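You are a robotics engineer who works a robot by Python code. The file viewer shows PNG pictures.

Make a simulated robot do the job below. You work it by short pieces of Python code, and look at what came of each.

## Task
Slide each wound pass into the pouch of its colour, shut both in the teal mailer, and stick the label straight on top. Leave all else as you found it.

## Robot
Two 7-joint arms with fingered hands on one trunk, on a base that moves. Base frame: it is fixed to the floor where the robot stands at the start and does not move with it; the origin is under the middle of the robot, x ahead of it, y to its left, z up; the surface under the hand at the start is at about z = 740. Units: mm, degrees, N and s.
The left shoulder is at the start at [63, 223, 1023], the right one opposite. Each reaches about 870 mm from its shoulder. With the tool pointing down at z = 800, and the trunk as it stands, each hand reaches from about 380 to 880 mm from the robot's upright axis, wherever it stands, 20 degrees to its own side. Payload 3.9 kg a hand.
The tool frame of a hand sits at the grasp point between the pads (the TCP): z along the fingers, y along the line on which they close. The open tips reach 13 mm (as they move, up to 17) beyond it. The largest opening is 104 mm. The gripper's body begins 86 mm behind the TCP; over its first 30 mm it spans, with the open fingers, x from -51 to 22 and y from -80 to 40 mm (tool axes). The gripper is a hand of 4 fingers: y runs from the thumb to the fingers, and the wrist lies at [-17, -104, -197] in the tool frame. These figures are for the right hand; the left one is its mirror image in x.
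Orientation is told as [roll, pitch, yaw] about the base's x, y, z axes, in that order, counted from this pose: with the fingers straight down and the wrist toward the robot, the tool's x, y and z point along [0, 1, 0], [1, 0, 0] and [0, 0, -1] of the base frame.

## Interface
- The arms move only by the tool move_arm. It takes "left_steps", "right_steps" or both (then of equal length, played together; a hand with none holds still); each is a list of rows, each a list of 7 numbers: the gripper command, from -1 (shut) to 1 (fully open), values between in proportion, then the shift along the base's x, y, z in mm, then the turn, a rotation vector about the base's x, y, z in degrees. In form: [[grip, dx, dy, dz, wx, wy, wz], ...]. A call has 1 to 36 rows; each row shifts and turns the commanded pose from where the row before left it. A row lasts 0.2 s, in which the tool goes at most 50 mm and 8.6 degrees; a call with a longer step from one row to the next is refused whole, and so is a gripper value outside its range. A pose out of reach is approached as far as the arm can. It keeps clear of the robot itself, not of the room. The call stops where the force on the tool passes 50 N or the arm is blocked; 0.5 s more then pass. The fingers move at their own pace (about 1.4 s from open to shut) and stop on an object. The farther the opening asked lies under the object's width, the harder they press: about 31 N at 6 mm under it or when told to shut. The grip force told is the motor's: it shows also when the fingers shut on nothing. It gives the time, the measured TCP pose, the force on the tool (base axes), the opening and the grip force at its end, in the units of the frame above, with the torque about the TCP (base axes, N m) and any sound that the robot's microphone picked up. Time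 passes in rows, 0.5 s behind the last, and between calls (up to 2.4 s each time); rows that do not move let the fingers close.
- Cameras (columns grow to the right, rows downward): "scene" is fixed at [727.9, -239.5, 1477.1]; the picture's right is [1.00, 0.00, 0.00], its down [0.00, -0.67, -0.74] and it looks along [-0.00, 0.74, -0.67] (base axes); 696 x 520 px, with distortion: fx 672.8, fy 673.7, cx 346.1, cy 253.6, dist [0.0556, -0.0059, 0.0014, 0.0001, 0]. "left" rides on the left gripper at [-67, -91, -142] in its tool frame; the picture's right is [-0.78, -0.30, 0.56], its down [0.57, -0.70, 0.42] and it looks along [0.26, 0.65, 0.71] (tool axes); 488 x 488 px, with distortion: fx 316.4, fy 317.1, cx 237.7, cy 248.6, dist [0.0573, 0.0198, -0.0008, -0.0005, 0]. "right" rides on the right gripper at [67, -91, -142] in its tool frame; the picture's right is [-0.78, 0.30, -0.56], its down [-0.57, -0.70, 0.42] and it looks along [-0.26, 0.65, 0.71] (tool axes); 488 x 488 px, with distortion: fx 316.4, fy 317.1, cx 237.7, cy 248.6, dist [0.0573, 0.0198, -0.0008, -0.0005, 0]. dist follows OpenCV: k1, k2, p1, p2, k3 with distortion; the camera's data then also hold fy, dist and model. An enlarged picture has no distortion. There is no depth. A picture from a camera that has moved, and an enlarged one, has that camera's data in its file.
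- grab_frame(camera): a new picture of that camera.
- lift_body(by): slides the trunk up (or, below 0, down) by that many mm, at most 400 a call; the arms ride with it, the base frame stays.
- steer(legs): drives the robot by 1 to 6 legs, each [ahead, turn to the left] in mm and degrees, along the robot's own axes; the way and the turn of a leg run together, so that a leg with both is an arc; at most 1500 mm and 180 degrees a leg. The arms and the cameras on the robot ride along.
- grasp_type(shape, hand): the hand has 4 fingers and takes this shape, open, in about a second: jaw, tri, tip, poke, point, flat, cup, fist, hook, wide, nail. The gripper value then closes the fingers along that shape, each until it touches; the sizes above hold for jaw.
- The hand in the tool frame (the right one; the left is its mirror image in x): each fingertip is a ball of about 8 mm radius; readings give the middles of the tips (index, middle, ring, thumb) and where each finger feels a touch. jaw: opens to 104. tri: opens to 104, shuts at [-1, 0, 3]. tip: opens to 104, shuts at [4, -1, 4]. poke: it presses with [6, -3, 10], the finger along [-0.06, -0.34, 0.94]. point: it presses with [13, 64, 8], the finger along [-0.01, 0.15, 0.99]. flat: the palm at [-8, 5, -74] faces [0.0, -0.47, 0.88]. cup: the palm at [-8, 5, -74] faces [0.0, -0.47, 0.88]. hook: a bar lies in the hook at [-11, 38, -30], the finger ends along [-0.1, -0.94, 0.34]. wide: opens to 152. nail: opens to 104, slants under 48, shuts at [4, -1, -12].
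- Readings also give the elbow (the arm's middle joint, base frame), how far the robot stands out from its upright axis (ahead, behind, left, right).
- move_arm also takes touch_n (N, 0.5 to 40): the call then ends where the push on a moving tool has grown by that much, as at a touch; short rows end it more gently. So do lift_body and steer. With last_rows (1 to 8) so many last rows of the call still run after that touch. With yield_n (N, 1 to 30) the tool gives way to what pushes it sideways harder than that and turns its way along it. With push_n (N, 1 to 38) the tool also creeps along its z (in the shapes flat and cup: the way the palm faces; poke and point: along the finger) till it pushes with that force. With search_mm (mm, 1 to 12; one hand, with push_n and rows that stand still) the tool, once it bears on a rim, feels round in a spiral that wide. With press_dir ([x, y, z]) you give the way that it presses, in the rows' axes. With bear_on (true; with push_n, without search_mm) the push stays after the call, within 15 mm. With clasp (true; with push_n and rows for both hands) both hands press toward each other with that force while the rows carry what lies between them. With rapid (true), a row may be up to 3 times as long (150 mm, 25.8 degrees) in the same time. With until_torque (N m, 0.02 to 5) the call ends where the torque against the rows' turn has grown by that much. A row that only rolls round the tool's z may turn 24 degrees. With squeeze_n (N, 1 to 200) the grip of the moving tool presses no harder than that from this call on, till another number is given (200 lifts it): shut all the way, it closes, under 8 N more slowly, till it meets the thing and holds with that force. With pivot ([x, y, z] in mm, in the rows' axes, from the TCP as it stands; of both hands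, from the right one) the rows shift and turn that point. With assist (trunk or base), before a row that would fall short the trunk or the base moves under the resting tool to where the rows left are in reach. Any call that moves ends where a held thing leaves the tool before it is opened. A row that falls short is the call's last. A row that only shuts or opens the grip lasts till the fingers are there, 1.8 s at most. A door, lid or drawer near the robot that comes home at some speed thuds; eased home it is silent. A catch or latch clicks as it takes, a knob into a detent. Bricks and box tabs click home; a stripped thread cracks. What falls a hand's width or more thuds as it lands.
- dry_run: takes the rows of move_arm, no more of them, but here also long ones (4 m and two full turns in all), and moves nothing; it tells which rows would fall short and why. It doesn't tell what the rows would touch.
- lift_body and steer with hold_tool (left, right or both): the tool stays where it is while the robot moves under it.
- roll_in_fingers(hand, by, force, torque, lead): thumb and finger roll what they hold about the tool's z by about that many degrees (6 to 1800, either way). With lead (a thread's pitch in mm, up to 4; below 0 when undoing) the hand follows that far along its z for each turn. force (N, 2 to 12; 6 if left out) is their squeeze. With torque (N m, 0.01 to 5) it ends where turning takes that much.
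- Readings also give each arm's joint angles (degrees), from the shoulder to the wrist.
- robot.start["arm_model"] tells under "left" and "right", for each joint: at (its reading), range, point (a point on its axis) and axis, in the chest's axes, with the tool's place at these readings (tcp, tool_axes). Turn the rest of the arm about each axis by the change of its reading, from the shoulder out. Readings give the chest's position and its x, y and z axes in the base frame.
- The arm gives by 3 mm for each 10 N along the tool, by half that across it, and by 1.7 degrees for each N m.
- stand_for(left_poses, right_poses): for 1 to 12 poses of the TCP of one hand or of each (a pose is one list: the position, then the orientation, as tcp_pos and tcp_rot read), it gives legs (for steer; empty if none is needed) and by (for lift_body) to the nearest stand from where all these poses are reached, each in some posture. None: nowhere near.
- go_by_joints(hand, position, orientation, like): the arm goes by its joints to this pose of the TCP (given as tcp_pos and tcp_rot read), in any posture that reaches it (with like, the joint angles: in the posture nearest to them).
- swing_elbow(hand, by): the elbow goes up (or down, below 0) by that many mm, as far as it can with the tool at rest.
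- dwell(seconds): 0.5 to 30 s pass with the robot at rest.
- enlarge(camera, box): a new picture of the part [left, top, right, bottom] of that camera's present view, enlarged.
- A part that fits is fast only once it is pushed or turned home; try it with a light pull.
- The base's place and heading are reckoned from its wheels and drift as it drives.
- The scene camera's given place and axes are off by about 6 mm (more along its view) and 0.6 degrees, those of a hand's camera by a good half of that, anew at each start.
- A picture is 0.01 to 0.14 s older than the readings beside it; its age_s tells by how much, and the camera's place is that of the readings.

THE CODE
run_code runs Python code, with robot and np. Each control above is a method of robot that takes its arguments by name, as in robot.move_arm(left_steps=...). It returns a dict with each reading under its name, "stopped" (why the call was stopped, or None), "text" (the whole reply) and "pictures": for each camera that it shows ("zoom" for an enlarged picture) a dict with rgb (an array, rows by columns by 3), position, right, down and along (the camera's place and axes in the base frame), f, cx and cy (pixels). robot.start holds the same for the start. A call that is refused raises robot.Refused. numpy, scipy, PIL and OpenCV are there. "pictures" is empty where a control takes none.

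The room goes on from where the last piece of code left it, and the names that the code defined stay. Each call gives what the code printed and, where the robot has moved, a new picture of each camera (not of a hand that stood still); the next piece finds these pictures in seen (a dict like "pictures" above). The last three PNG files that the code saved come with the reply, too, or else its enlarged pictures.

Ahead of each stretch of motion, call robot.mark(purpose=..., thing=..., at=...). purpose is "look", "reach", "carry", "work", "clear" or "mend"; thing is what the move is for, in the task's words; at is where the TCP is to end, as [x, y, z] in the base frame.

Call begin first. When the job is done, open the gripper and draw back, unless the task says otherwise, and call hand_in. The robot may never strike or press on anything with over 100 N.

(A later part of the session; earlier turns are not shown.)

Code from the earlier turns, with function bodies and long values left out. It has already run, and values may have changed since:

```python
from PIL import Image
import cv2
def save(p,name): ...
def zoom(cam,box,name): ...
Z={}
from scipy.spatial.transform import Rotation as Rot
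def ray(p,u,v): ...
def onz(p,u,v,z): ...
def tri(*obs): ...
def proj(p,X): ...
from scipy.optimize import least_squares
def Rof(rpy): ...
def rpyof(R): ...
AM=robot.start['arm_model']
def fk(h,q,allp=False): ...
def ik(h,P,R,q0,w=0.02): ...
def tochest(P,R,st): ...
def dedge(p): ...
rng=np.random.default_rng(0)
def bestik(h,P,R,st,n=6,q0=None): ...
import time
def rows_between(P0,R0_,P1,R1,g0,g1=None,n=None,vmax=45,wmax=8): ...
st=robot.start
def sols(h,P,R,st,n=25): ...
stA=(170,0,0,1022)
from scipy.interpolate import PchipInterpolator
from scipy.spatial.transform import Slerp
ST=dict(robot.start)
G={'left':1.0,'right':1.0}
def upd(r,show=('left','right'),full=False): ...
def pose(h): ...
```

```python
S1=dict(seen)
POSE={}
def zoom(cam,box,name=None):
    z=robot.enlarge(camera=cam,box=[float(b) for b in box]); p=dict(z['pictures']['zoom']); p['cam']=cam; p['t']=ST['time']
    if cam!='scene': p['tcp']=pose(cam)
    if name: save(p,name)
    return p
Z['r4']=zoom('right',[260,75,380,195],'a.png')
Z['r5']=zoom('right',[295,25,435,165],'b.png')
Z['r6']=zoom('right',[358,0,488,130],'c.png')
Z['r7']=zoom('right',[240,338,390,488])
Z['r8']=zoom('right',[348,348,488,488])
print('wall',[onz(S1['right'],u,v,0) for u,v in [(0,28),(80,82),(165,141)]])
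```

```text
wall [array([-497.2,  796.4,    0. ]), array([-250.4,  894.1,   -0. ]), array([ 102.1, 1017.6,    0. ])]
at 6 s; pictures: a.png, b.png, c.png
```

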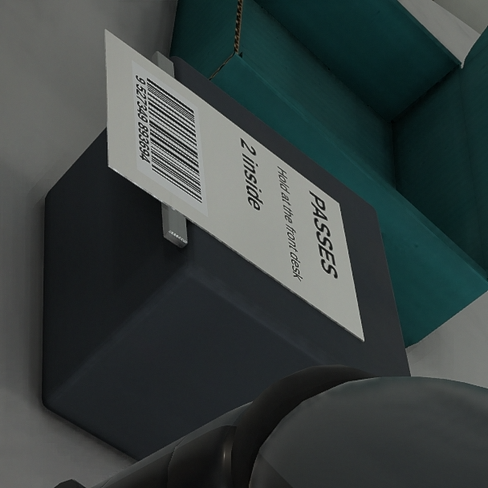

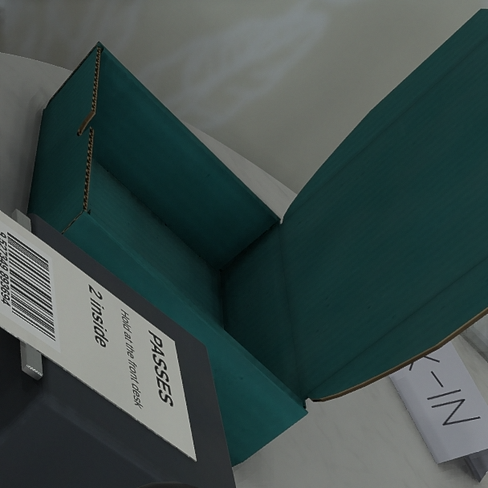

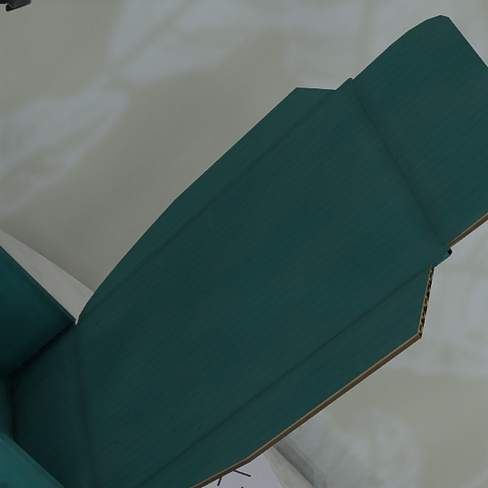

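```python
def path(h,wps,n=None,vmax=42,wmax=7.5,start=None,ease=True):
    """wps: list of (P,R or None,grip or None). Smooth path; returns rows"""
    P0,R0_=pose(h) if start is None else start
    Ps=[P0];Rs=[R0_];gs=[G[h]]
    for P,R,g in wps:
        Ps.append(np.array(P,float) if P is not None else Ps[-1]);Rs.append(Rs[-1] if R is None else R);gs.append(gs[-1] if g is None else g)
    L=[0]
    for i in range(1,len(Ps)):
        a=np.degrees(Rot.from_matrix(Rs[i]@Rs[i-1].T).magnitude())
        L.append(L[-1]+max(np.linalg.norm(Ps[i]-Ps[i-1])/vmax,a/wmax,1e-3))
    L=np.array(L);fp=PchipInterpolator(L,np.array(Ps));sl=Slerp(L,Rot.from_matrix(np.array(Rs)))
    N=n or max(1,int(np.ceil(L[-1]*(1.15 if ease else 1)))+(1 if ease else 0))
    while True:
        w=np.ones(N)
        if ease and N>=4: w[0]=w[-1]=0.4;w[1]=w[-2]=0.8
        s=np.r_[0,np.cumsum(w)]/w.sum()*L[-1];s[-1]=L[-1];s=np.clip(s,0,L[-1])
        PP=fp(s);RR=sl(s);gg=np.interp(s,L,gs)
        rows=[[float(np.clip(gg[i+1],-1,1)),*(PP[i+1]-PP[i]).tolist(),*(RR[i+1]*RR[i].inv()).as_rotvec(degrees=True).tolist()] for i in range(N)]
        A=np.array(rows)
        if np.linalg.norm(A[:,1:4],axis=1).max()<49.5 and np.linalg.norm(A[:,4:],axis=1).max()<8.5: return rows
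        N+=1
def mk(left=None,right=None,**pk):
    a={}
    if left is not None: a['left']=path('left',left,**pk)
    if right is not None: a['right']=path('right',right,**pk)
    if len(a)==2:
        pk=dict(pk);pk.pop('n',None)
        while len(a['left'])!=len(a['right']):
            n=max(len(a['left']),len(a['right']))
            a={'left':path('left',left,n=n,**pk),'right':path('right',right,n=n,**pk)}
    return {h+'_steps':v for h,v in a.items()}
def dry(a): 
    t=robot.dry_run(**a)['text'];print('DRY',[len(v) for v in a.values()],t);return 'every row is in reach' in t
def mv(a,full=False,**kw):
    r=robot.move_arm(**a,**kw)
    for k,v in a.items(): G[k.split('_')[0]]=v[-1][0]
    return upd(r,show=[k.split('_')[0] for k in a],full=full)
def still(h,g,n=1): return {h+'_steps':[[g,0,0,0,0,0,0]]*n}
a=mk(left=[([690,180,860],Rof([0,0,-77.4]),1)])
if dry(a):
    robot.mark(purpose='reach',thing='the black pouch',at=[690,180,860])
    r=mv(a)
```

```text
DRY [14] every row is in reach
left fingertips at the last pose, as now bent (base frame): [[691.0, 119.0, 857.0], [713.0, 123.0, 856.0], [737.0, 129.0, 860.0], [676.0, 238.0, 859.0]]
t 8.8 stopped: None
   left_tcp_pos: [689.1, 178.9, 858.1]
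   left_tcp_rot: [0.0, 0.0, -77.6]
   left_force: [-0.1, 0.2, 0.6]
   left_wrist_torque: [0.02, 0.01, -0.01]
   left_width: 103.8
   left_grip_force: 0.0
   left_fingertips: [[-11.3, 58.7, 2.9], [10.9, 60.5, 4.7], [34.9, 59.5, 0.3], [-0.1, -59.9, 0.5]]
   left_joint angles: [63.4, 38.1, -26.0, 63.9, 85.6, -90.0, -49.5]
   left_elbow: [346.6, 335.6, 966.7]
   left joints allow a turn about the tool's z of: [20.0, -140.0]
   robot x, y, heading: [-4.4, 0.4, -0.0]
   chest position: [0.9, -0.6, 1023.5]
at 9 s; pictures: scene, left
```

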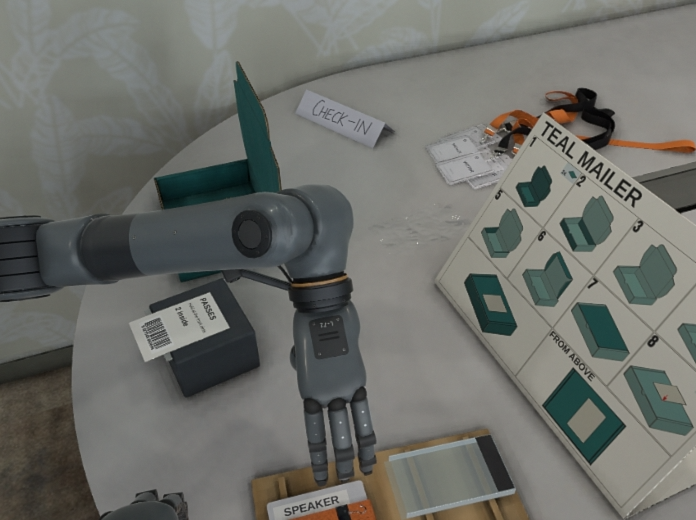

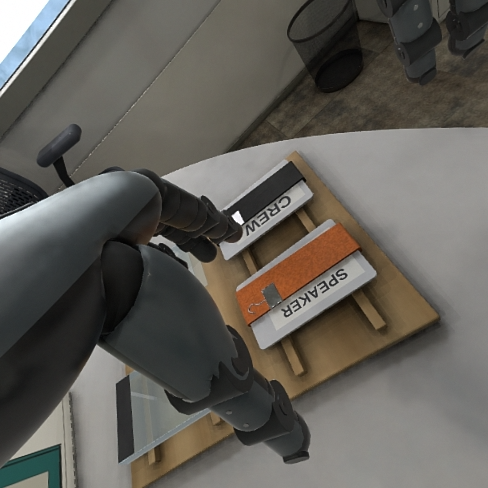

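```python
S2=dict(seen)
Z['l7']=zoom('left',[228,205,388,365],'a.png')
Z['l8']=zoom('left',[205,145,325,265],'b.png')
Z['l9']=zoom('left',[280,260,450,430],'c.png')
Z['l10']=zoom('left',[105,358,235,488])
Z['s4']=zoom('scene',[280,380,420,490])
```

```text
at 9 s; pictures: a.png, b.png, c.png
```

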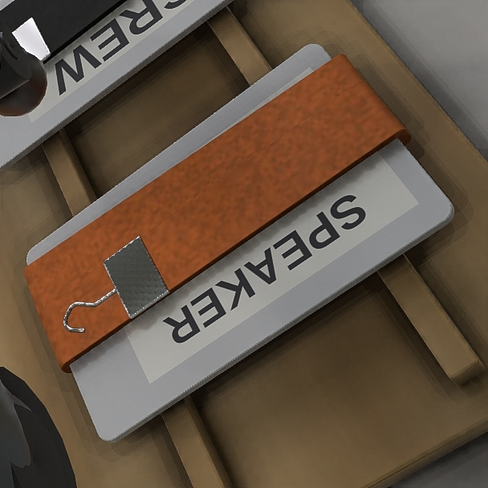

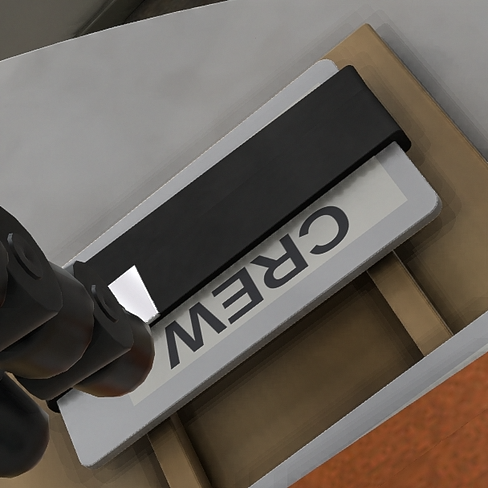

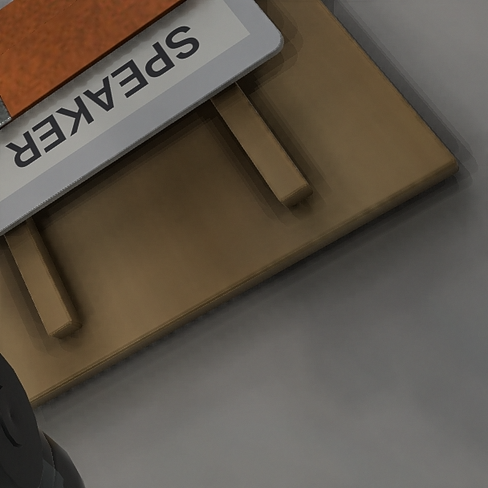

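```python
save(Z['l10'],'a.png');save(Z['s4'],'b.png');save(Z['r7'],'c.png')
```

```text
at 9 s; pictures: a.png, b.png, c.png
```

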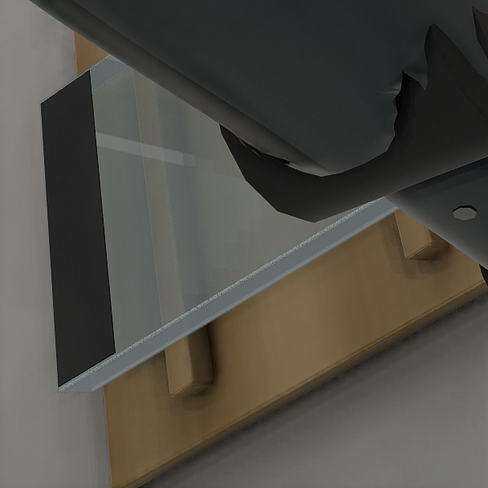

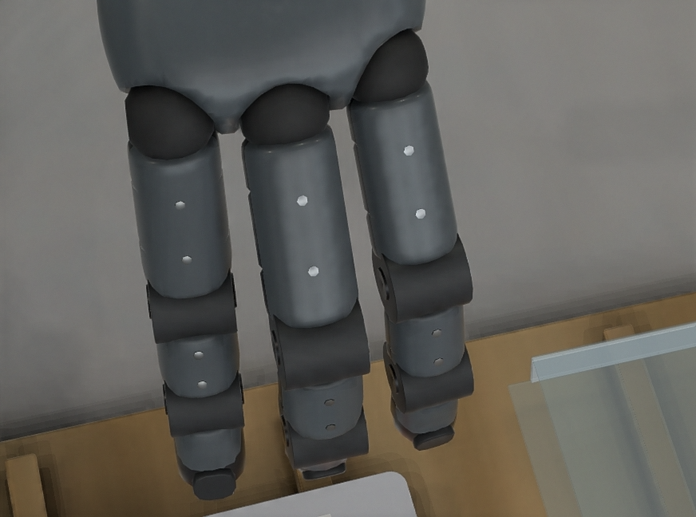

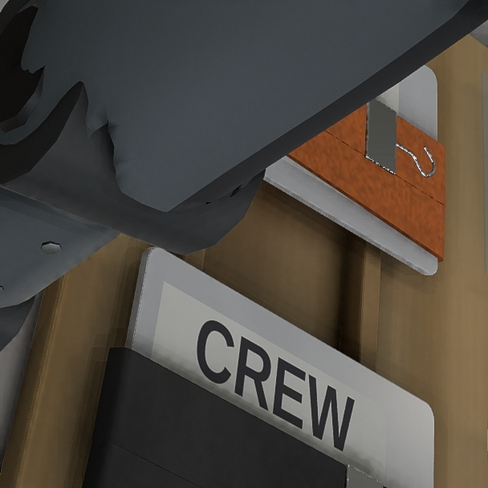

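```python
for k,p in Z.items():
    if 'cam' not in p: p['cam']={'s':'scene','b':'scene','r':'right','l':'left'}[k[0]];p['t']=0.0
    p.setdefault('ep',0)
EP=0
_zoom=zoom
def zoom(cam,box,name=None):
    p=_zoom(cam,box,name);p['ep']=EP;return p
OBS={
'labA':[('s3',104,212),('l1',354,324),('r4',106,29)],
'labB':[('s3',163,357),('l1',465,136),('r4',107,165)],
'labC':[('s3',474,233),('l1',183,115),('r4',364,341)],
'labD':[('s3',402,101),('l1',92,259),('r4',339,203)],
'trayNL':[('s1',30,336),('r1',39,306),('l9',458,163)],
'trayFL':[('s2',492,120),('r1',192,17)],
'bpFL':[('s2',503,143),('r3',121,33),('l10',58,387)],
'bpFR':[('s2',607,374),('r3',254,130),('l10',41,104)],
'bandL':[('s2',435,159),('r3',112,54),('l10',115,351)],
'bandR':[('s2',535,389),('r3',250,153),('l10',90,70)],
'lipL':[('s2',39,264),('r3',33,218)],
'lipR':[('s2',115,511),('r3',197,318)],
'spRL':[('s1',126,458),('r2',113,333),('l7',418,203)],
'spFL':[('s1',455,379),('r2',186,116),('l7',150,383)],
'clip1':[('s1',406,455),('r2',238,184),('l7',168,293)],
'clip2':[('s1',457,444),('r2',248,151),('l7',131,318)],
'clip3':[('r2',304,218),('l7',138,237),('r7',365,157)],
'clip4':[('r2',311,188),('l7',104,262),('r7',396,174)],
'crewRL':[('l8',406,199),('r7',164,280)],
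'wingR':[('b2',416,415),('l4',357,29),('r6',418,333)],
'wingL':[('b2',251,94),('r6',296,87)],
'boxFL':[('b1',106,103),('l6',157,416),('r5',99,41)],
}
CAL={c:np.zeros(6) for c in('scene','left','right')}; EPO={0:np.zeros(3)}; PN={}
def ep_T(e):
    x,y,a=e;R=Rot.from_euler('z',a,degrees=True).as_matrix();c=np.array([600,300,0.]);return R,c+[x,y,0]-R@c
def corr(p,cal=None,epo=None,pn=None,frame=None):
    """picture with corrected camera pose, in world (epoch 0) or in the frame of epoch 'frame'"""
    cal=CAL if cal is None else cal;epo=EPO if epo is None else epo;pn=PN if pn is None else pn
    R=np.array([p['right'],p['down'],p['along']]).T;o=np.array(p['position'],float);c=cal[p['cam']]+pn.get((p['cam'],p['t']),0)
    o=o+R@c[:3];R=R@Rot.from_rotvec(c[3:],degrees=True).as_matrix()
    if p['cam']!='scene':
        Re,te=ep_T(epo.get(p['ep'],np.zeros(3)));o=Re@o+te;R=Re@R
    if frame is not None:
        Re,te=ep_T(epo.get(frame,np.zeros(3)));o=Re.T@(o-te);R=Re.T@R
    q=dict(p);q.update(position=o,right=R[:,0],down=R[:,1],along=R[:,2]);return q
def C(k):
    return corr(Z[k] if isinstance(k,str) else k,frame=EP)
def T(*obs): return tri(*[(C(k),u,v) for k,u,v in obs])
KNOWN={}  # name -> (xyz, epoch, sigma)
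LEVEL=[['labA','labB','labC','labD'],['bpFL','bpFR','bandL','bandR'],['trayNL','trayFL'],['wingR','wingL'],['spRL','spFL']]
def BA(verbose=True):
    global CAL,EPO,PN,PTS
    names=list(OBS);used=sorted({k for n in names for k,_,_ in OBS[n]})
    eps=sorted({Z[k]['ep'] for k in used if Z[k]['cam']!='scene'}-{0});pns=sorted({(Z[k]['cam'],Z[k]['t']) for k in used if Z[k]['cam']!='scene'})
    X0=np.array([tri(*[(corr(Z[k]),u,v) for k,u,v in OBS[n]])[0] if len(OBS[n])>1 else KNOWN[n][0] for n in names])
    cams=['scene','left','right']
    x0=np.r_[np.concatenate([CAL[c] for c in cams]),np.concatenate([EPO.get(e,np.zeros(3)) for e in eps]+[np.zeros(0)]),np.concatenate([PN.get(k,np.zeros(6)) for k in pns]),X0.ravel()]
    byimg={k:[(i,u,v) for i,n in enumerate(names) for kk,u,v in OBS[n] if kk==k] for k in used}
    def un(x):
        cal={c:x[6*i:6*i+6] for i,c in enumerate(cams)};j=18
        epo={0:np.zeros(3)}
        for e in eps: epo[e]=x[j:j+3];j+=3
        pn={}
        for k in pns: pn[k]=x[j:j+6];j+=6
        return cal,epo,pn,x[j:].reshape(-1,3)
    def f(x,det=False):
        cal,epo,pn,X=un(x);r=[];D=[]
        for k in used:
            q=corr(Z[k],cal,epo,pn);A=np.array(byimg[k]);e=proj(q,X[A[:,0].astype(int)])-A[:,1:];r.append(e.ravel()/1.3)
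            if det: D+=[(k,names[int(i)],ee) for i,ee in zip(A[:,0],e)]
        if det: return D
        r.append(cal['scene']/[4,4,7,.4,.4,.4])
        for c in('left','right'): r.append(cal[c]/[2.2,2.2,3.5,.25,.25,.25])
        for e in eps: r.append(epo[e]/[10,10,1])
        for k in pns: r.append(pn[k]/[.5,.5,.5,.1,.1,.1])
        for L in LEVEL:
            z=np.array([X[names.index(n),2] for n in L if n in names]);r.append((z-z.mean())/0.5)
        for n,(P,e,sg) in KNOWN.items():
            Re,te=ep_T(epo.get(e,np.zeros(3)));r.append((X[names.index(n)]-(Re@P+te))/sg)
        return np.concatenate(r)
    s=least_squares(f,x0,loss='soft_l1',f_scale=2,max_nfev=25)
    CAL,e2,PN,X=un(s.x);EPO.update(e2);PTS=dict(zip(names,X))
    if verbose:
        with np.printoptions(precision=2):
            print(CAL,EPO)
        for k,n,e in f(s.x,True):
            if np.abs(e).max()>2.2: print('res',k,n,e)
        Re,te=ep_T(EPO.get(EP,np.zeros(3)))
        print({n:(Re.T@(PTS[n]-te)).round(1).tolist() for n in names})
t=time.time();BA();print(time.time()-t)
```

```text
{'scene': array([-1.45, -4.22, -7.37, -0.04, -0.46,  0.8 ]), 'left': array([-0.72,  1.83,  4.89,  0.06,  0.17,  0.26]), 'right': array([-0.9 ,  2.26,  3.73,  0.29, -0.2 ,  0.1 ])} {0: array([0., 0., 0.])}
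{'labA': [425.6, 370.8, 812.4], 'labB': [461.7, 303.7, 812.3], 'labC': [562.2, 358.3, 812.9], 'labD': [526.1, 425.5, 812.8], 'trayNL': [602.2, 179.4, 741.8], 'trayFL': [895.9, 246.4, 742.0], 'bpFL': [892.6, 224.1, 764.3], 'bpFR': [908.8, 154.3, 764.1], 'bandL': [872.9, 219.3, 764.4], 'bandR': [889.1, 149.8, 764.2], 'lipL': [761.4, 194.7, 752.7], 'lipR': [778.0, 123.7, 753.0], 'spRL': [633.0, 136.2, 758.3], 'spFL': [716.2, 157.2, 757.9], 'clip1': [703.9, 134.9, 760.4], 'clip2': [716.9, 138.0, 760.7], 'clip3': [709.6, 114.4, 760.3], 'clip4': [722.2, 117.8, 760.7], 'crewRL': [656.3, 35.8, 758.5], 'wingR': [622.9, 554.6, 932.1], 'wingL': [527.5, 816.7, 931.9], 'boxFL': [377.9, 737.6, 787.7]}
12.114234924316406
at 9 s; pictures: none, as the robot has not moved
```

```python
def tipsw(h,st=None):
    st=ST if st is None else st
    P=np.array(st[h+'_tcp_pos']);R=Rof(st[h+'_tcp_rot']);return np.array(st[h+'_fingertips'])@R.T+P
def overlay(p,name,balls=(),lines=(),pts=(),sc=2,gain=1.0,raw=False):
    q=p if raw else C(p)
    im=cv2.resize(np.clip(np.array(q['rgb']).astype(float)*gain,0,255).astype(np.uint8),None,fx=sc,fy=sc,interpolation=cv2.INTER_CUBIC)
    def px(X): return (proj(q,X)+0.5)*sc-0.5
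    for X in balls:
        c=px(X)[0];d=np.linalg.norm(X-q['position']);dirv=(X-q['position'])/d
        a=np.cross(dirv,[0.1,0.2,1]);a/=np.linalg.norm(a);b=np.cross(dirv,a);th=np.linspace(0,2*np.pi,30)
        U=px(X+8*(np.outer(np.cos(th),a)+np.outer(np.sin(th),b)))
        cv2.polylines(im,[(U*16).astype(np.int32)],True,(255,0,0),1,cv2.LINE_AA,4)
    for L in lines:
        U=px(np.array(L));cv2.polylines(im,[(U*16).astype(np.int32)],False,(255,255,0),1,cv2.LINE_AA,4)
    for X in pts:
        c=px(X)[0];cv2.drawMarker(im,(int(round(c[0])),int(round(c[1]))),(255,0,255),cv2.MARKER_CROSS,10,1)
    Image.fromarray(im).save(name)
overlay(Z['s4'],'a.png',balls=tipsw('left'),sc=1.5,gain=1.5)
Z['lf']=zoom('left',[180,190,340,480]);overlay(Z['lf'],'b.png',balls=tipsw('left'),gain=1.8)
Z['rf']=zoom('right',[150,190,310,480]);overlay(Z['rf'],'c.png',balls=tipsw('right'),gain=1.8)
```

```text
at 9 s; pictures: a.png, b.png, c.png
```

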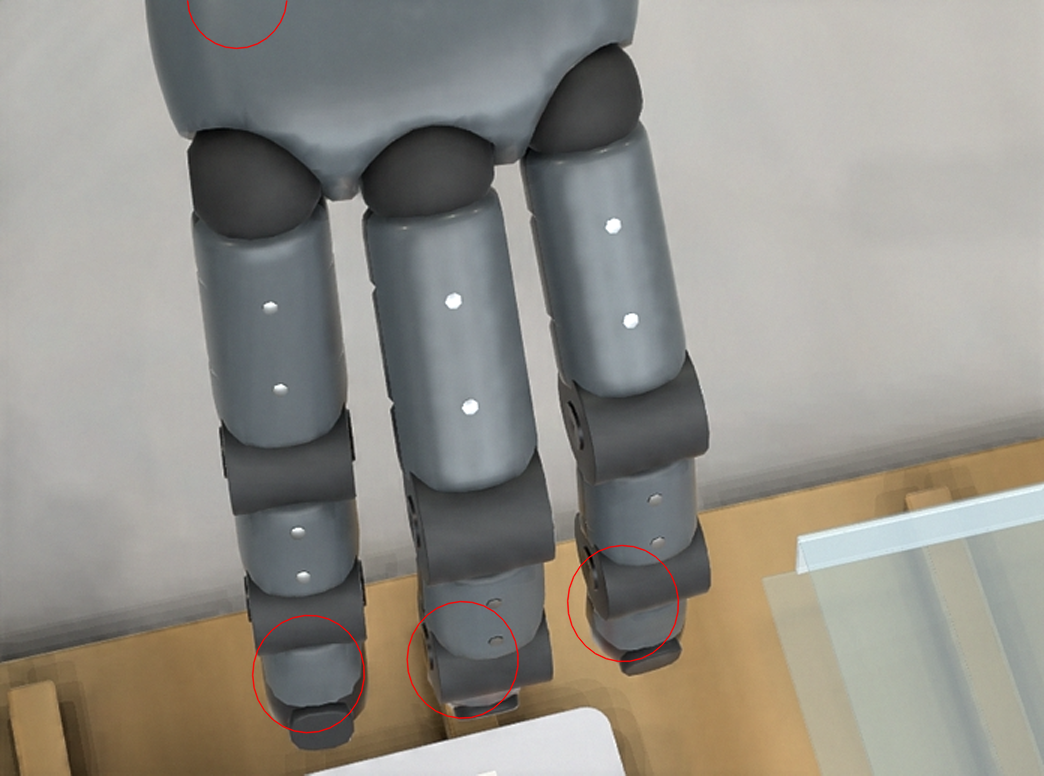

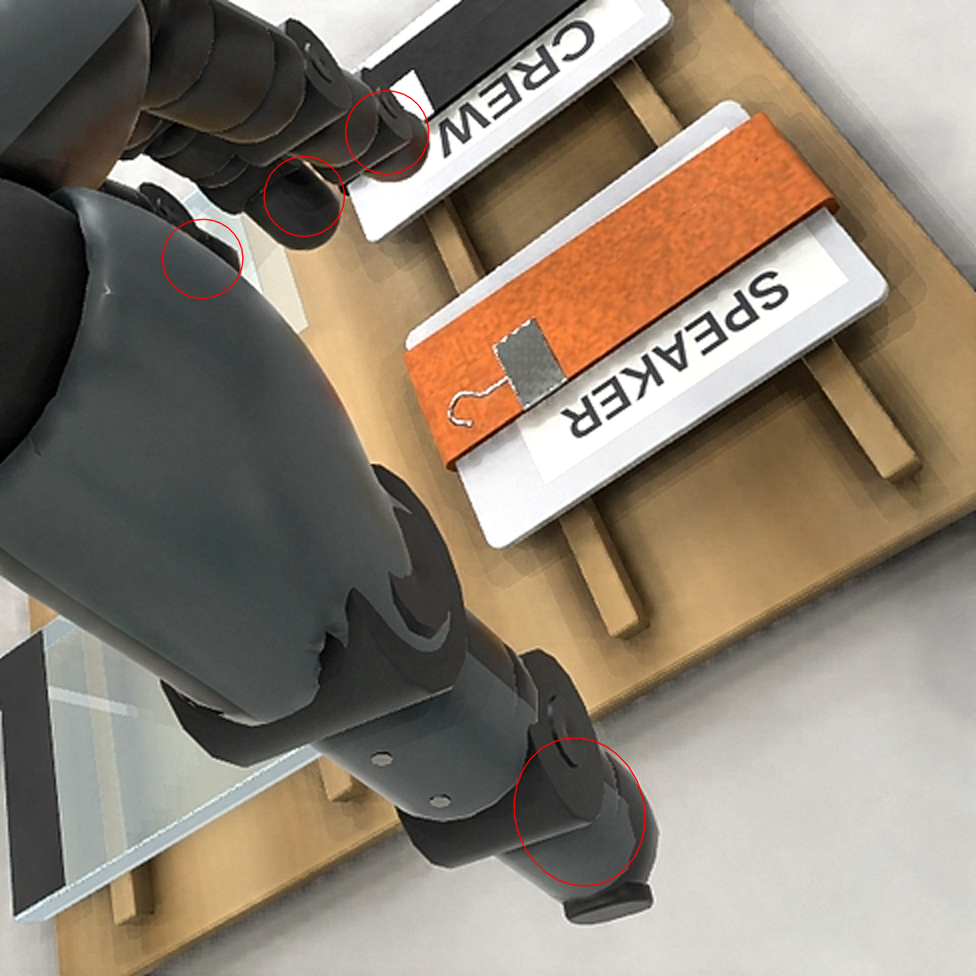

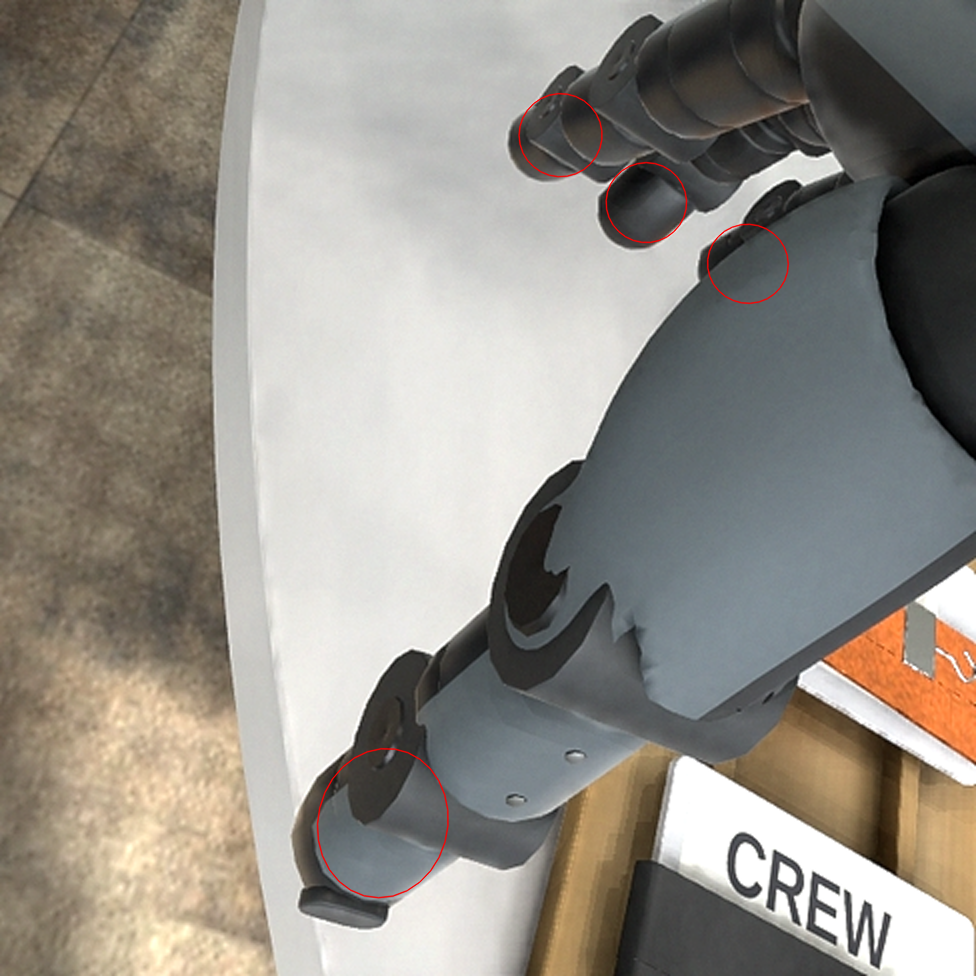

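```python
tl=tipsw('left');tr=tipsw('right')
for i,(a_,b_) in enumerate([((385,139),(316,682)),((296,208),(478,662)),(None,(632,608)),((590,825),None)]):
    o=[]
    if a_: o.append(('lf',a_[0]/2,a_[1]/2))
    if b_: o.append(('s4',b_[0]/1.5,b_[1]/1.5))
    OBS['tl%d'%i]=o;KNOWN['tl%d'%i]=(tl[i],0,np.array([.8,.8,.8]))
for i,a_ in [(0,(550,140)),(1,(640,208)),(3,(366,828))]:
    OBS['tr%d'%i]=[('rf',a_[0]/2,a_[1]/2)];KNOWN['tr%d'%i]=(tr[i],0,np.array([.8,.8,.8]))
BA()
robot.mark(purpose='reach',thing='the CREW pass and the black pouch',at=[859,179,858])
r=upd(robot.steer(legs=[[170,0]]));EP=1
```

```text
{'scene': array([-1.4 , -3.66, -3.59, -0.03, -0.55,  0.9 ]), 'left': array([-0.78, -0.21,  4.82,  0.06,  0.21,  0.3 ]), 'right': array([ 0.48,  1.15,  3.71,  0.28, -0.22,  0.12])} {0: array([0., 0., 0.])}
{'labA': [425.9, 369.5, 814.7], 'labB': [461.9, 302.8, 814.5], 'labC': [561.8, 356.8, 815.1], 'labD': [525.9, 423.7, 815.1], 'trayNL': [601.5, 178.7, 745.2], 'trayFL': [892.6, 244.7, 745.4], 'bpFL': [889.5, 222.7, 767.4], 'bpFR': [905.5, 153.5, 767.1], 'bandL': [870.0, 217.9, 767.4], 'bandR': [885.9, 149.1, 767.2], 'lipL': [759.4, 193.8, 755.9], 'lipR': [775.8, 123.3, 756.1], 'spRL': [632.0, 135.8, 761.5], 'spFL': [714.5, 156.6, 761.0], 'clip1': [702.4, 134.5, 763.5], 'clip2': [715.2, 137.5, 763.8], 'clip3': [707.9, 114.1, 763.3], 'clip4': [720.4, 117.5, 763.8], 'crewRL': [655.1, 36.2, 761.3], 'wingR': [622.2, 552.0, 933.5], 'wingL': [527.5, 812.3, 933.4], 'boxFL': [378.7, 733.6, 790.5], 'tl0': [690.6, 118.7, 855.4], 'tl1': [713.6, 122.4, 853.9], 'tl2': [735.8, 128.3, 857.8], 'tl3': [675.1, 237.6, 857.2], 'tr0': [509.7, 66.3, 851.6], 'tr1': [532.5, 72.5, 850.5], 'tr3': [545.9, -48.1, 854.0]}
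t 10.6 stopped: None
   left_tcp_pos: [857.9, 182.0, 856.6]
   left_tcp_rot: [-0.1, 0.0, -77.2]
   left_force: [0.0, -0.5, 0.2]
   left_wrist_torque: [-0.02, -0.03, 0.01]
   left_width: 103.8
   left_grip_force: 0.1
   left_fingertips: [[-11.3, 58.7, 2.9], [10.9, 60.5, 4.7], [34.9, 59.5, 0.3], [-0.1, -59.9, 0.5]]
   left_joint angles: [63.0, 38.3, -25.9, 64.4, 85.5, -89.8, -49.3]
   left_elbow: [512.2, 336.3, 965.8]
   right_tcp_pos: [703.2, 12.5, 855.0]
   right_tcp_rot: [-0.2, 0.0, 102.3]
   right_force: [-0.2, -0.5, -0.5]
   right_wrist_torque: [0.05, 0.04, 0.04]
   right_width: 103.5
   right_grip_force: 0.0
   right_fingertips: [[12.0, 59.2, 2.9], [-11.1, 60.5, 4.4], [-35.1, 59.8, 0.0], [0.1, -60.2, 0.3]]
   right_joint angles: [59.5, 36.1, -38.6, 98.6, 93.8, -85.7, -37.0]
   right_elbow: [510.2, -327.2, 939.3]
   robot x, y, heading: [168.3, -0.0, 0.5]
   chest position: [169.3, 0.4, 1021.6]
at 11 s; pictures: scene, right, left
```

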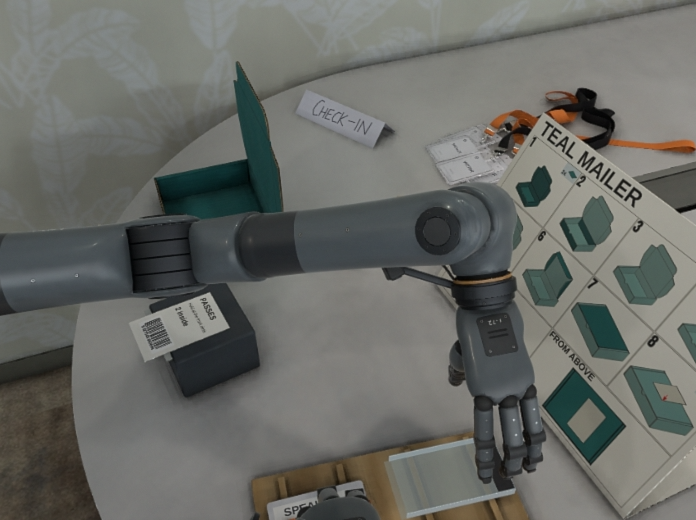

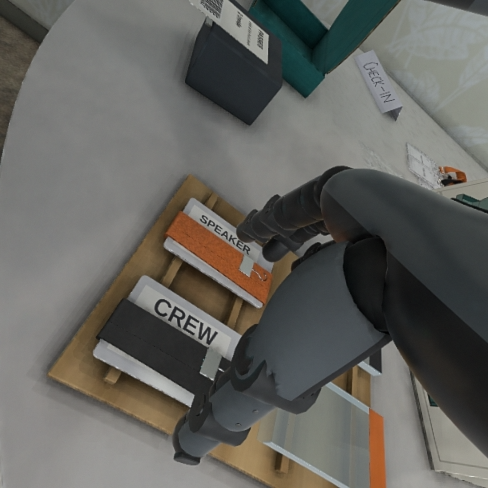

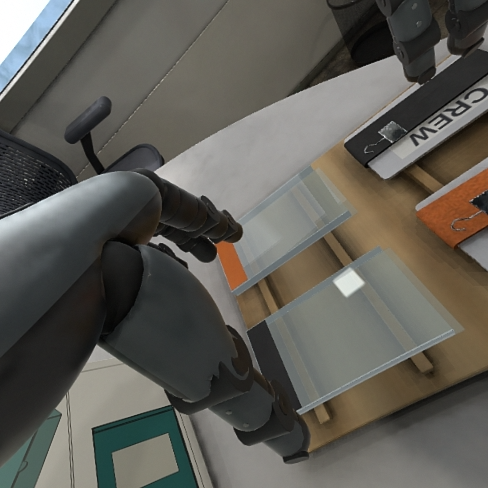

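```python
S3=dict(seen)
def show(p,name,sc=2,gain=1.3):
    im=cv2.resize(np.clip(np.array(p['rgb']).astype(float)*gain,0,255).astype(np.uint8),None,fx=sc,fy=sc,interpolation=cv2.INTER_CUBIC);Image.fromarray(im).save(name)
Z['r9']=zoom('right',[85,262,245,422]);show(Z['r9'],'a.png')
Z['l11']=zoom('left',[240,215,475,450]);show(Z['l11'],'b.png')
Z['l12']=zoom('left',[338,45,488,195]);show(Z['l12'],'c.png')
```

```text
at 11 s; pictures: a.png, b.png, c.png
```

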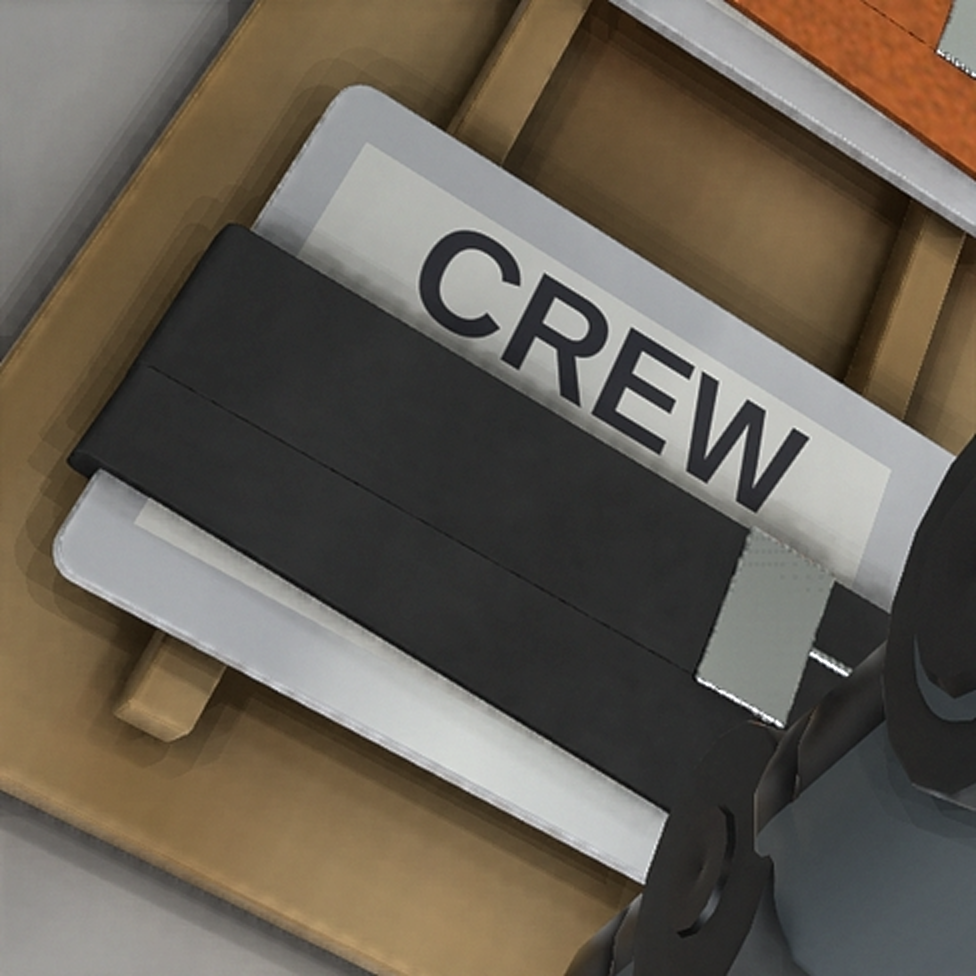

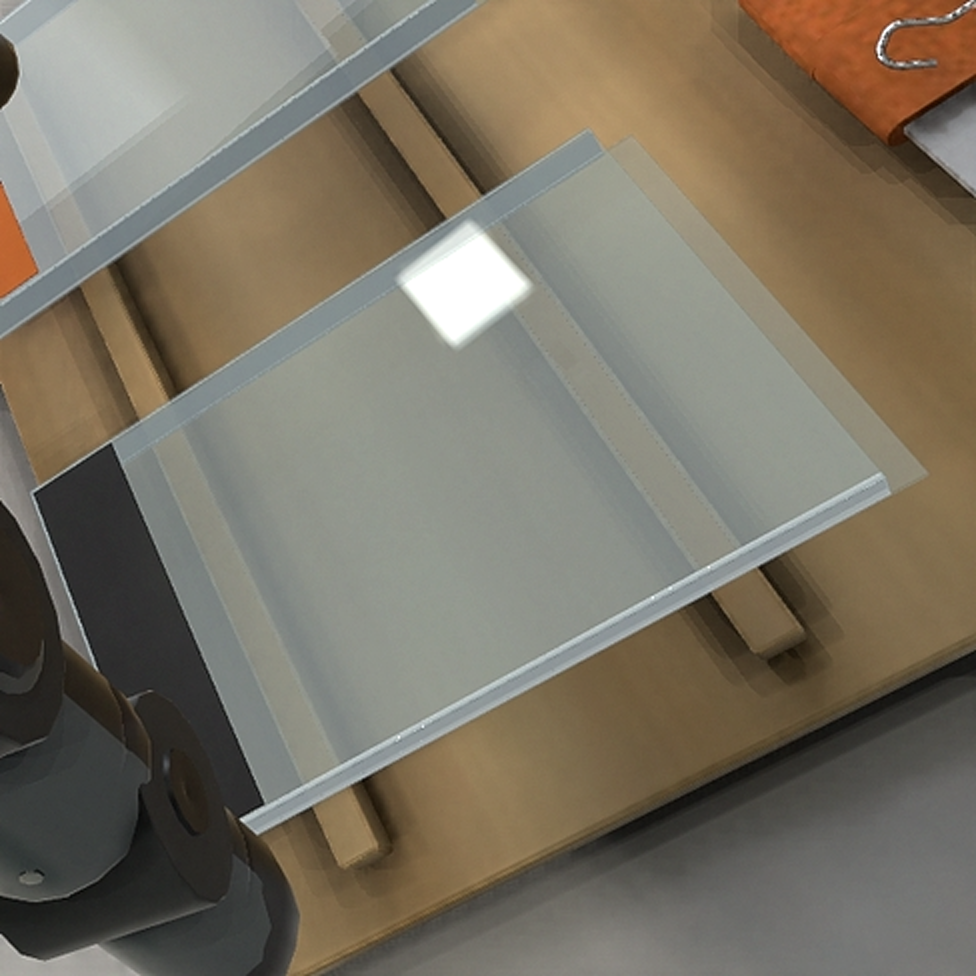

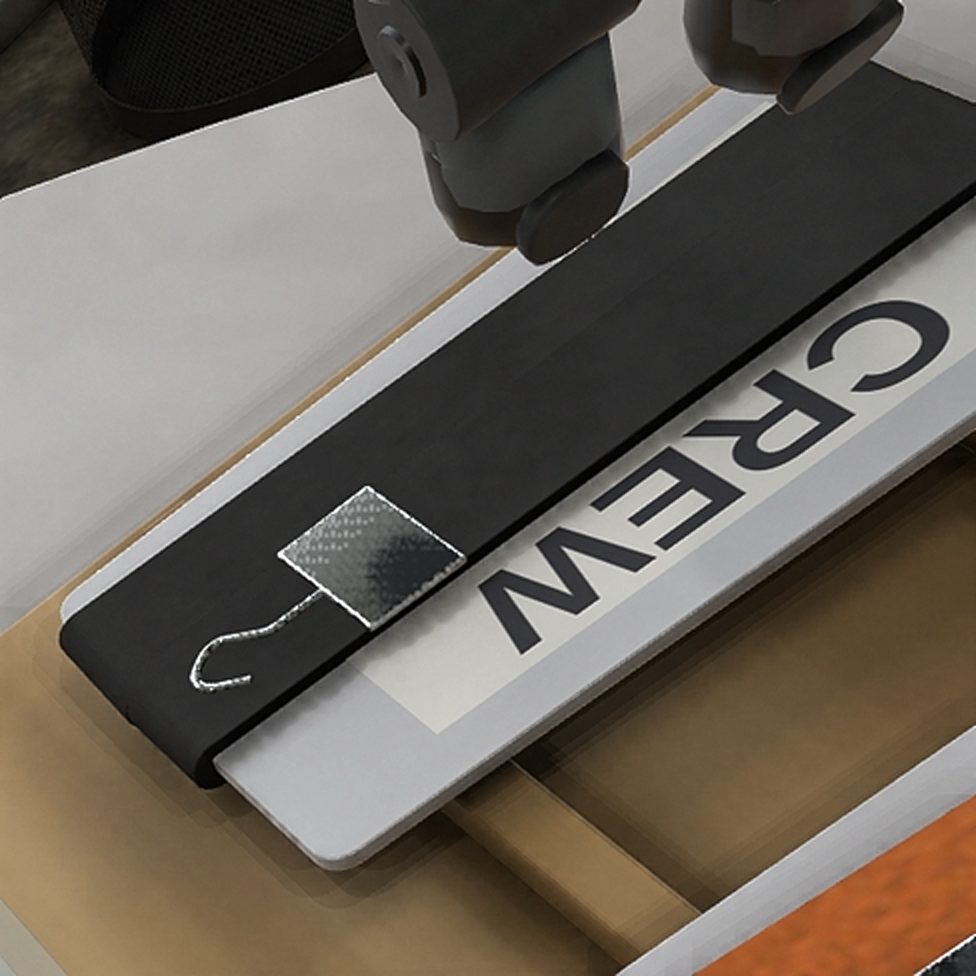

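```python
Z['r10']=zoom('right',[150,170,295,315]);show(Z['r10'],'a.png')
Z['l13']=zoom('left',[212,155,362,305]);show(Z['l13'],'b.png')
Z['l14']=zoom('left',[345,240,480,375]);show(Z['l14'],'c.png')
Z['r11']=zoom('right',[255,348,395,488])
Z['r12']=zoom('right',[180,0,330,150])
```

```text
at 11 s; pictures: a.png, b.png, c.png
```

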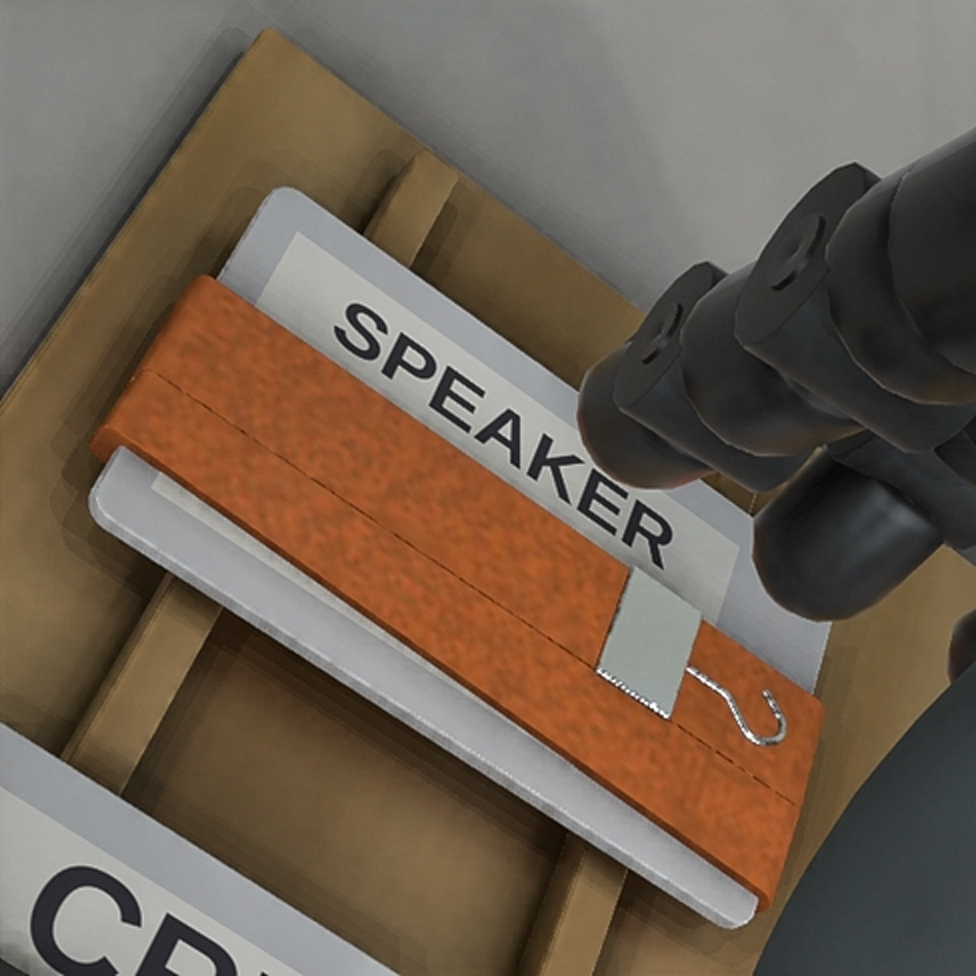

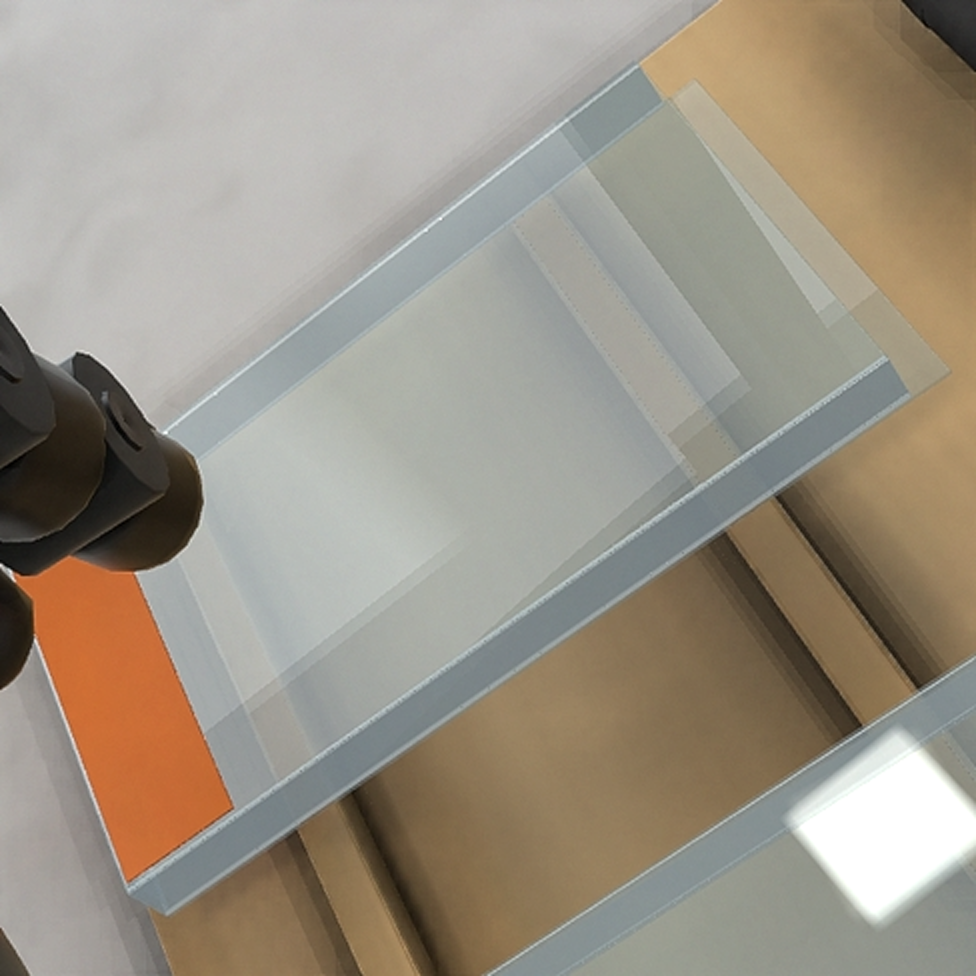

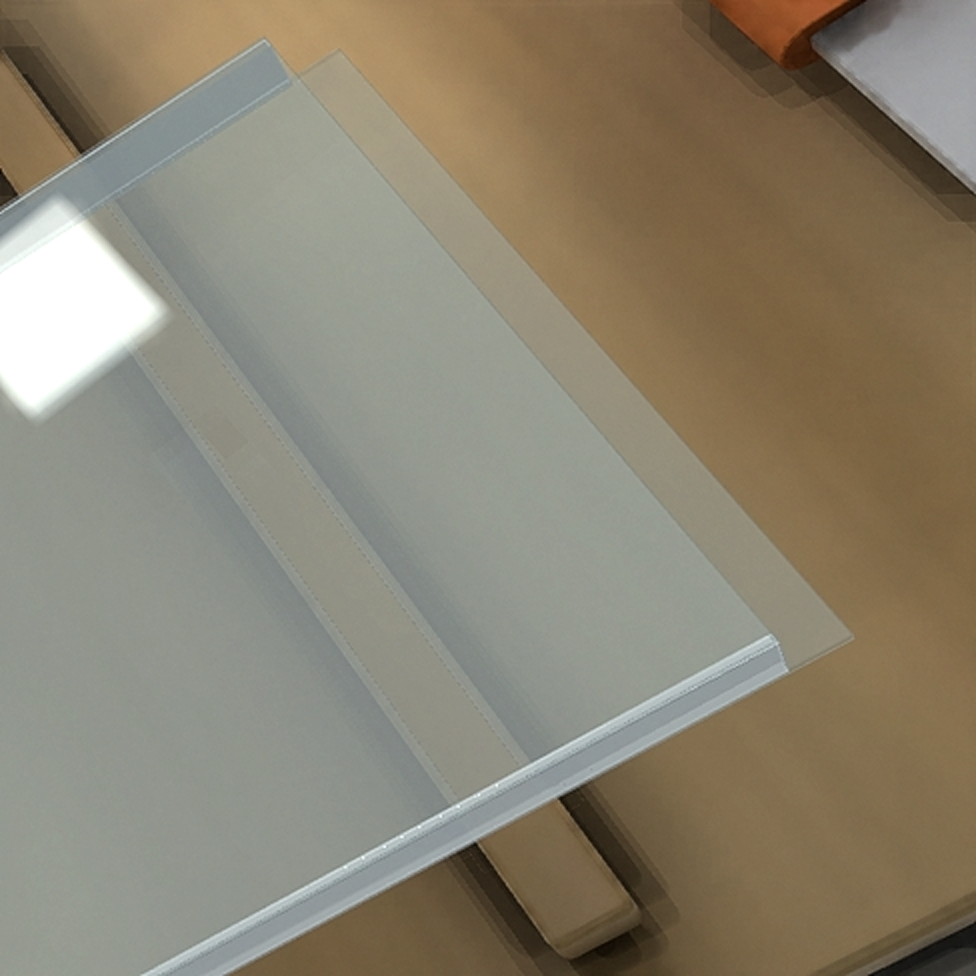

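```python
def h2(k,u,v,sc=2): return (k,(u+.5)/sc-.5,(v+.5)/sc-.5)
def add(n,*o): OBS.setdefault(n,[]);OBS[n]+= [x for x in o if x not in OBS[n]]
add('crewRL',h2('r9',366,142))
add('crewFL',h2('r9',890,468),h2('l12',439,733))
add('cclip1',h2('r9',752,528),h2('l12',467,558))
add('cclip2',h2('r9',835,578),h2('l12',371,629))
add('cclip3',h2('r9',697,677),h2('l12',367,487))
add('cclip4',h2('r9',785,724),h2('l12',279,553))
add('spRL',h2('r10',297,232));add('spFL',h2('r10',739,545))
add('clip1',h2('r10',630,565));add('clip2',h2('r10',702,614));add('clip3',h2('r10',598,668));add('clip4',h2('r10',669,716))
add('trayNL',h2('r10',267,26))
add('bpFR',h2('l11',35,493));add('bandR',h2('l11',112,443));add('bandL',h2('l11',264,804))
add('lipL',h2('l11',928,473),h2('l14',854,637));add('lipR',h2('l11',632,137),h2('l14',338,50))
add('mouthL',h2('l14',778,640),('s2',61,238));add('mouthR',h2('l14',266,39),('s2',139,483))
add('opFL',h2('l13',128,881),('r3',331,186));add('obandL',h2('l13',234,806),('r3',327,208))
LEVEL+= [['lipL','lipR'],['crewRL','crewFL'],['mouthL','mouthR']]
BA()
```

```text
{'scene': array([-2.12, -3.42, -4.14,  0.01, -0.48,  0.9 ]), 'left': array([-0.81, -0.41,  5.07, -0.01,  0.14,  0.29]), 'right': array([ 0.32,  0.95,  4.18,  0.26, -0.21,  0.14])} {0: array([0., 0., 0.]), 1: array([-1.86, -0.42,  0.03])}
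{'labA': [428.1, 370.5, 814.6], 'labB': [463.9, 303.7, 814.4], 'labC': [563.9, 357.8, 815.0], 'labD': [528.1, 424.7, 815.0], 'trayNL': [603.5, 179.1, 745.7], 'trayFL': [894.8, 244.9, 745.7], 'bpFL': [891.7, 223.0, 767.3], 'bpFR': [907.6, 153.8, 767.0], 'bandL': [872.2, 218.3, 767.3], 'bandR': [888.1, 149.4, 767.1], 'lipL': [761.6, 194.1, 756.1], 'lipR': [777.9, 123.6, 756.2], 'spRL': [634.0, 136.2, 761.5], 'spFL': [716.5, 157.0, 761.2], 'clip1': [704.3, 134.9, 763.5], 'clip2': [717.2, 137.9, 763.8], 'clip3': [709.5, 114.7, 763.9], 'clip4': [722.2, 118.0, 764.1], 'crewRL': [657.0, 36.8, 761.4], 'wingR': [624.5, 553.0, 933.5], 'wingL': [530.0, 814.0, 933.4], 'boxFL': [381.0, 735.6, 790.1], 'tl0': [692.5, 119.1, 855.4], 'tl1': [715.5, 122.7, 853.9], 'tl2': [737.7, 128.7, 857.8], 'tl3': [677.0, 237.9, 857.2], 'tr0': [511.4, 66.8, 851.6], 'tr1': [534.2, 73.0, 850.4], 'tr3': [547.5, -47.5, 854.0], 'crewFL': [740.3, 55.6, 761.4], 'cclip1': [727.5, 33.4, 763.8], 'cclip2': [740.9, 36.4, 763.7], 'cclip3': [732.3, 13.6, 764.1], 'cclip4': [745.3, 16.8, 764.4], 'mouthL': [767.3, 195.4, 767.2], 'mouthR': [783.5, 125.1, 767.3], 'opFL': [917.5, 109.9, 767.1], 'obandL': [898.1, 105.6, 767.3]}
at 11 s; pictures: none, as the robot has not moved
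```

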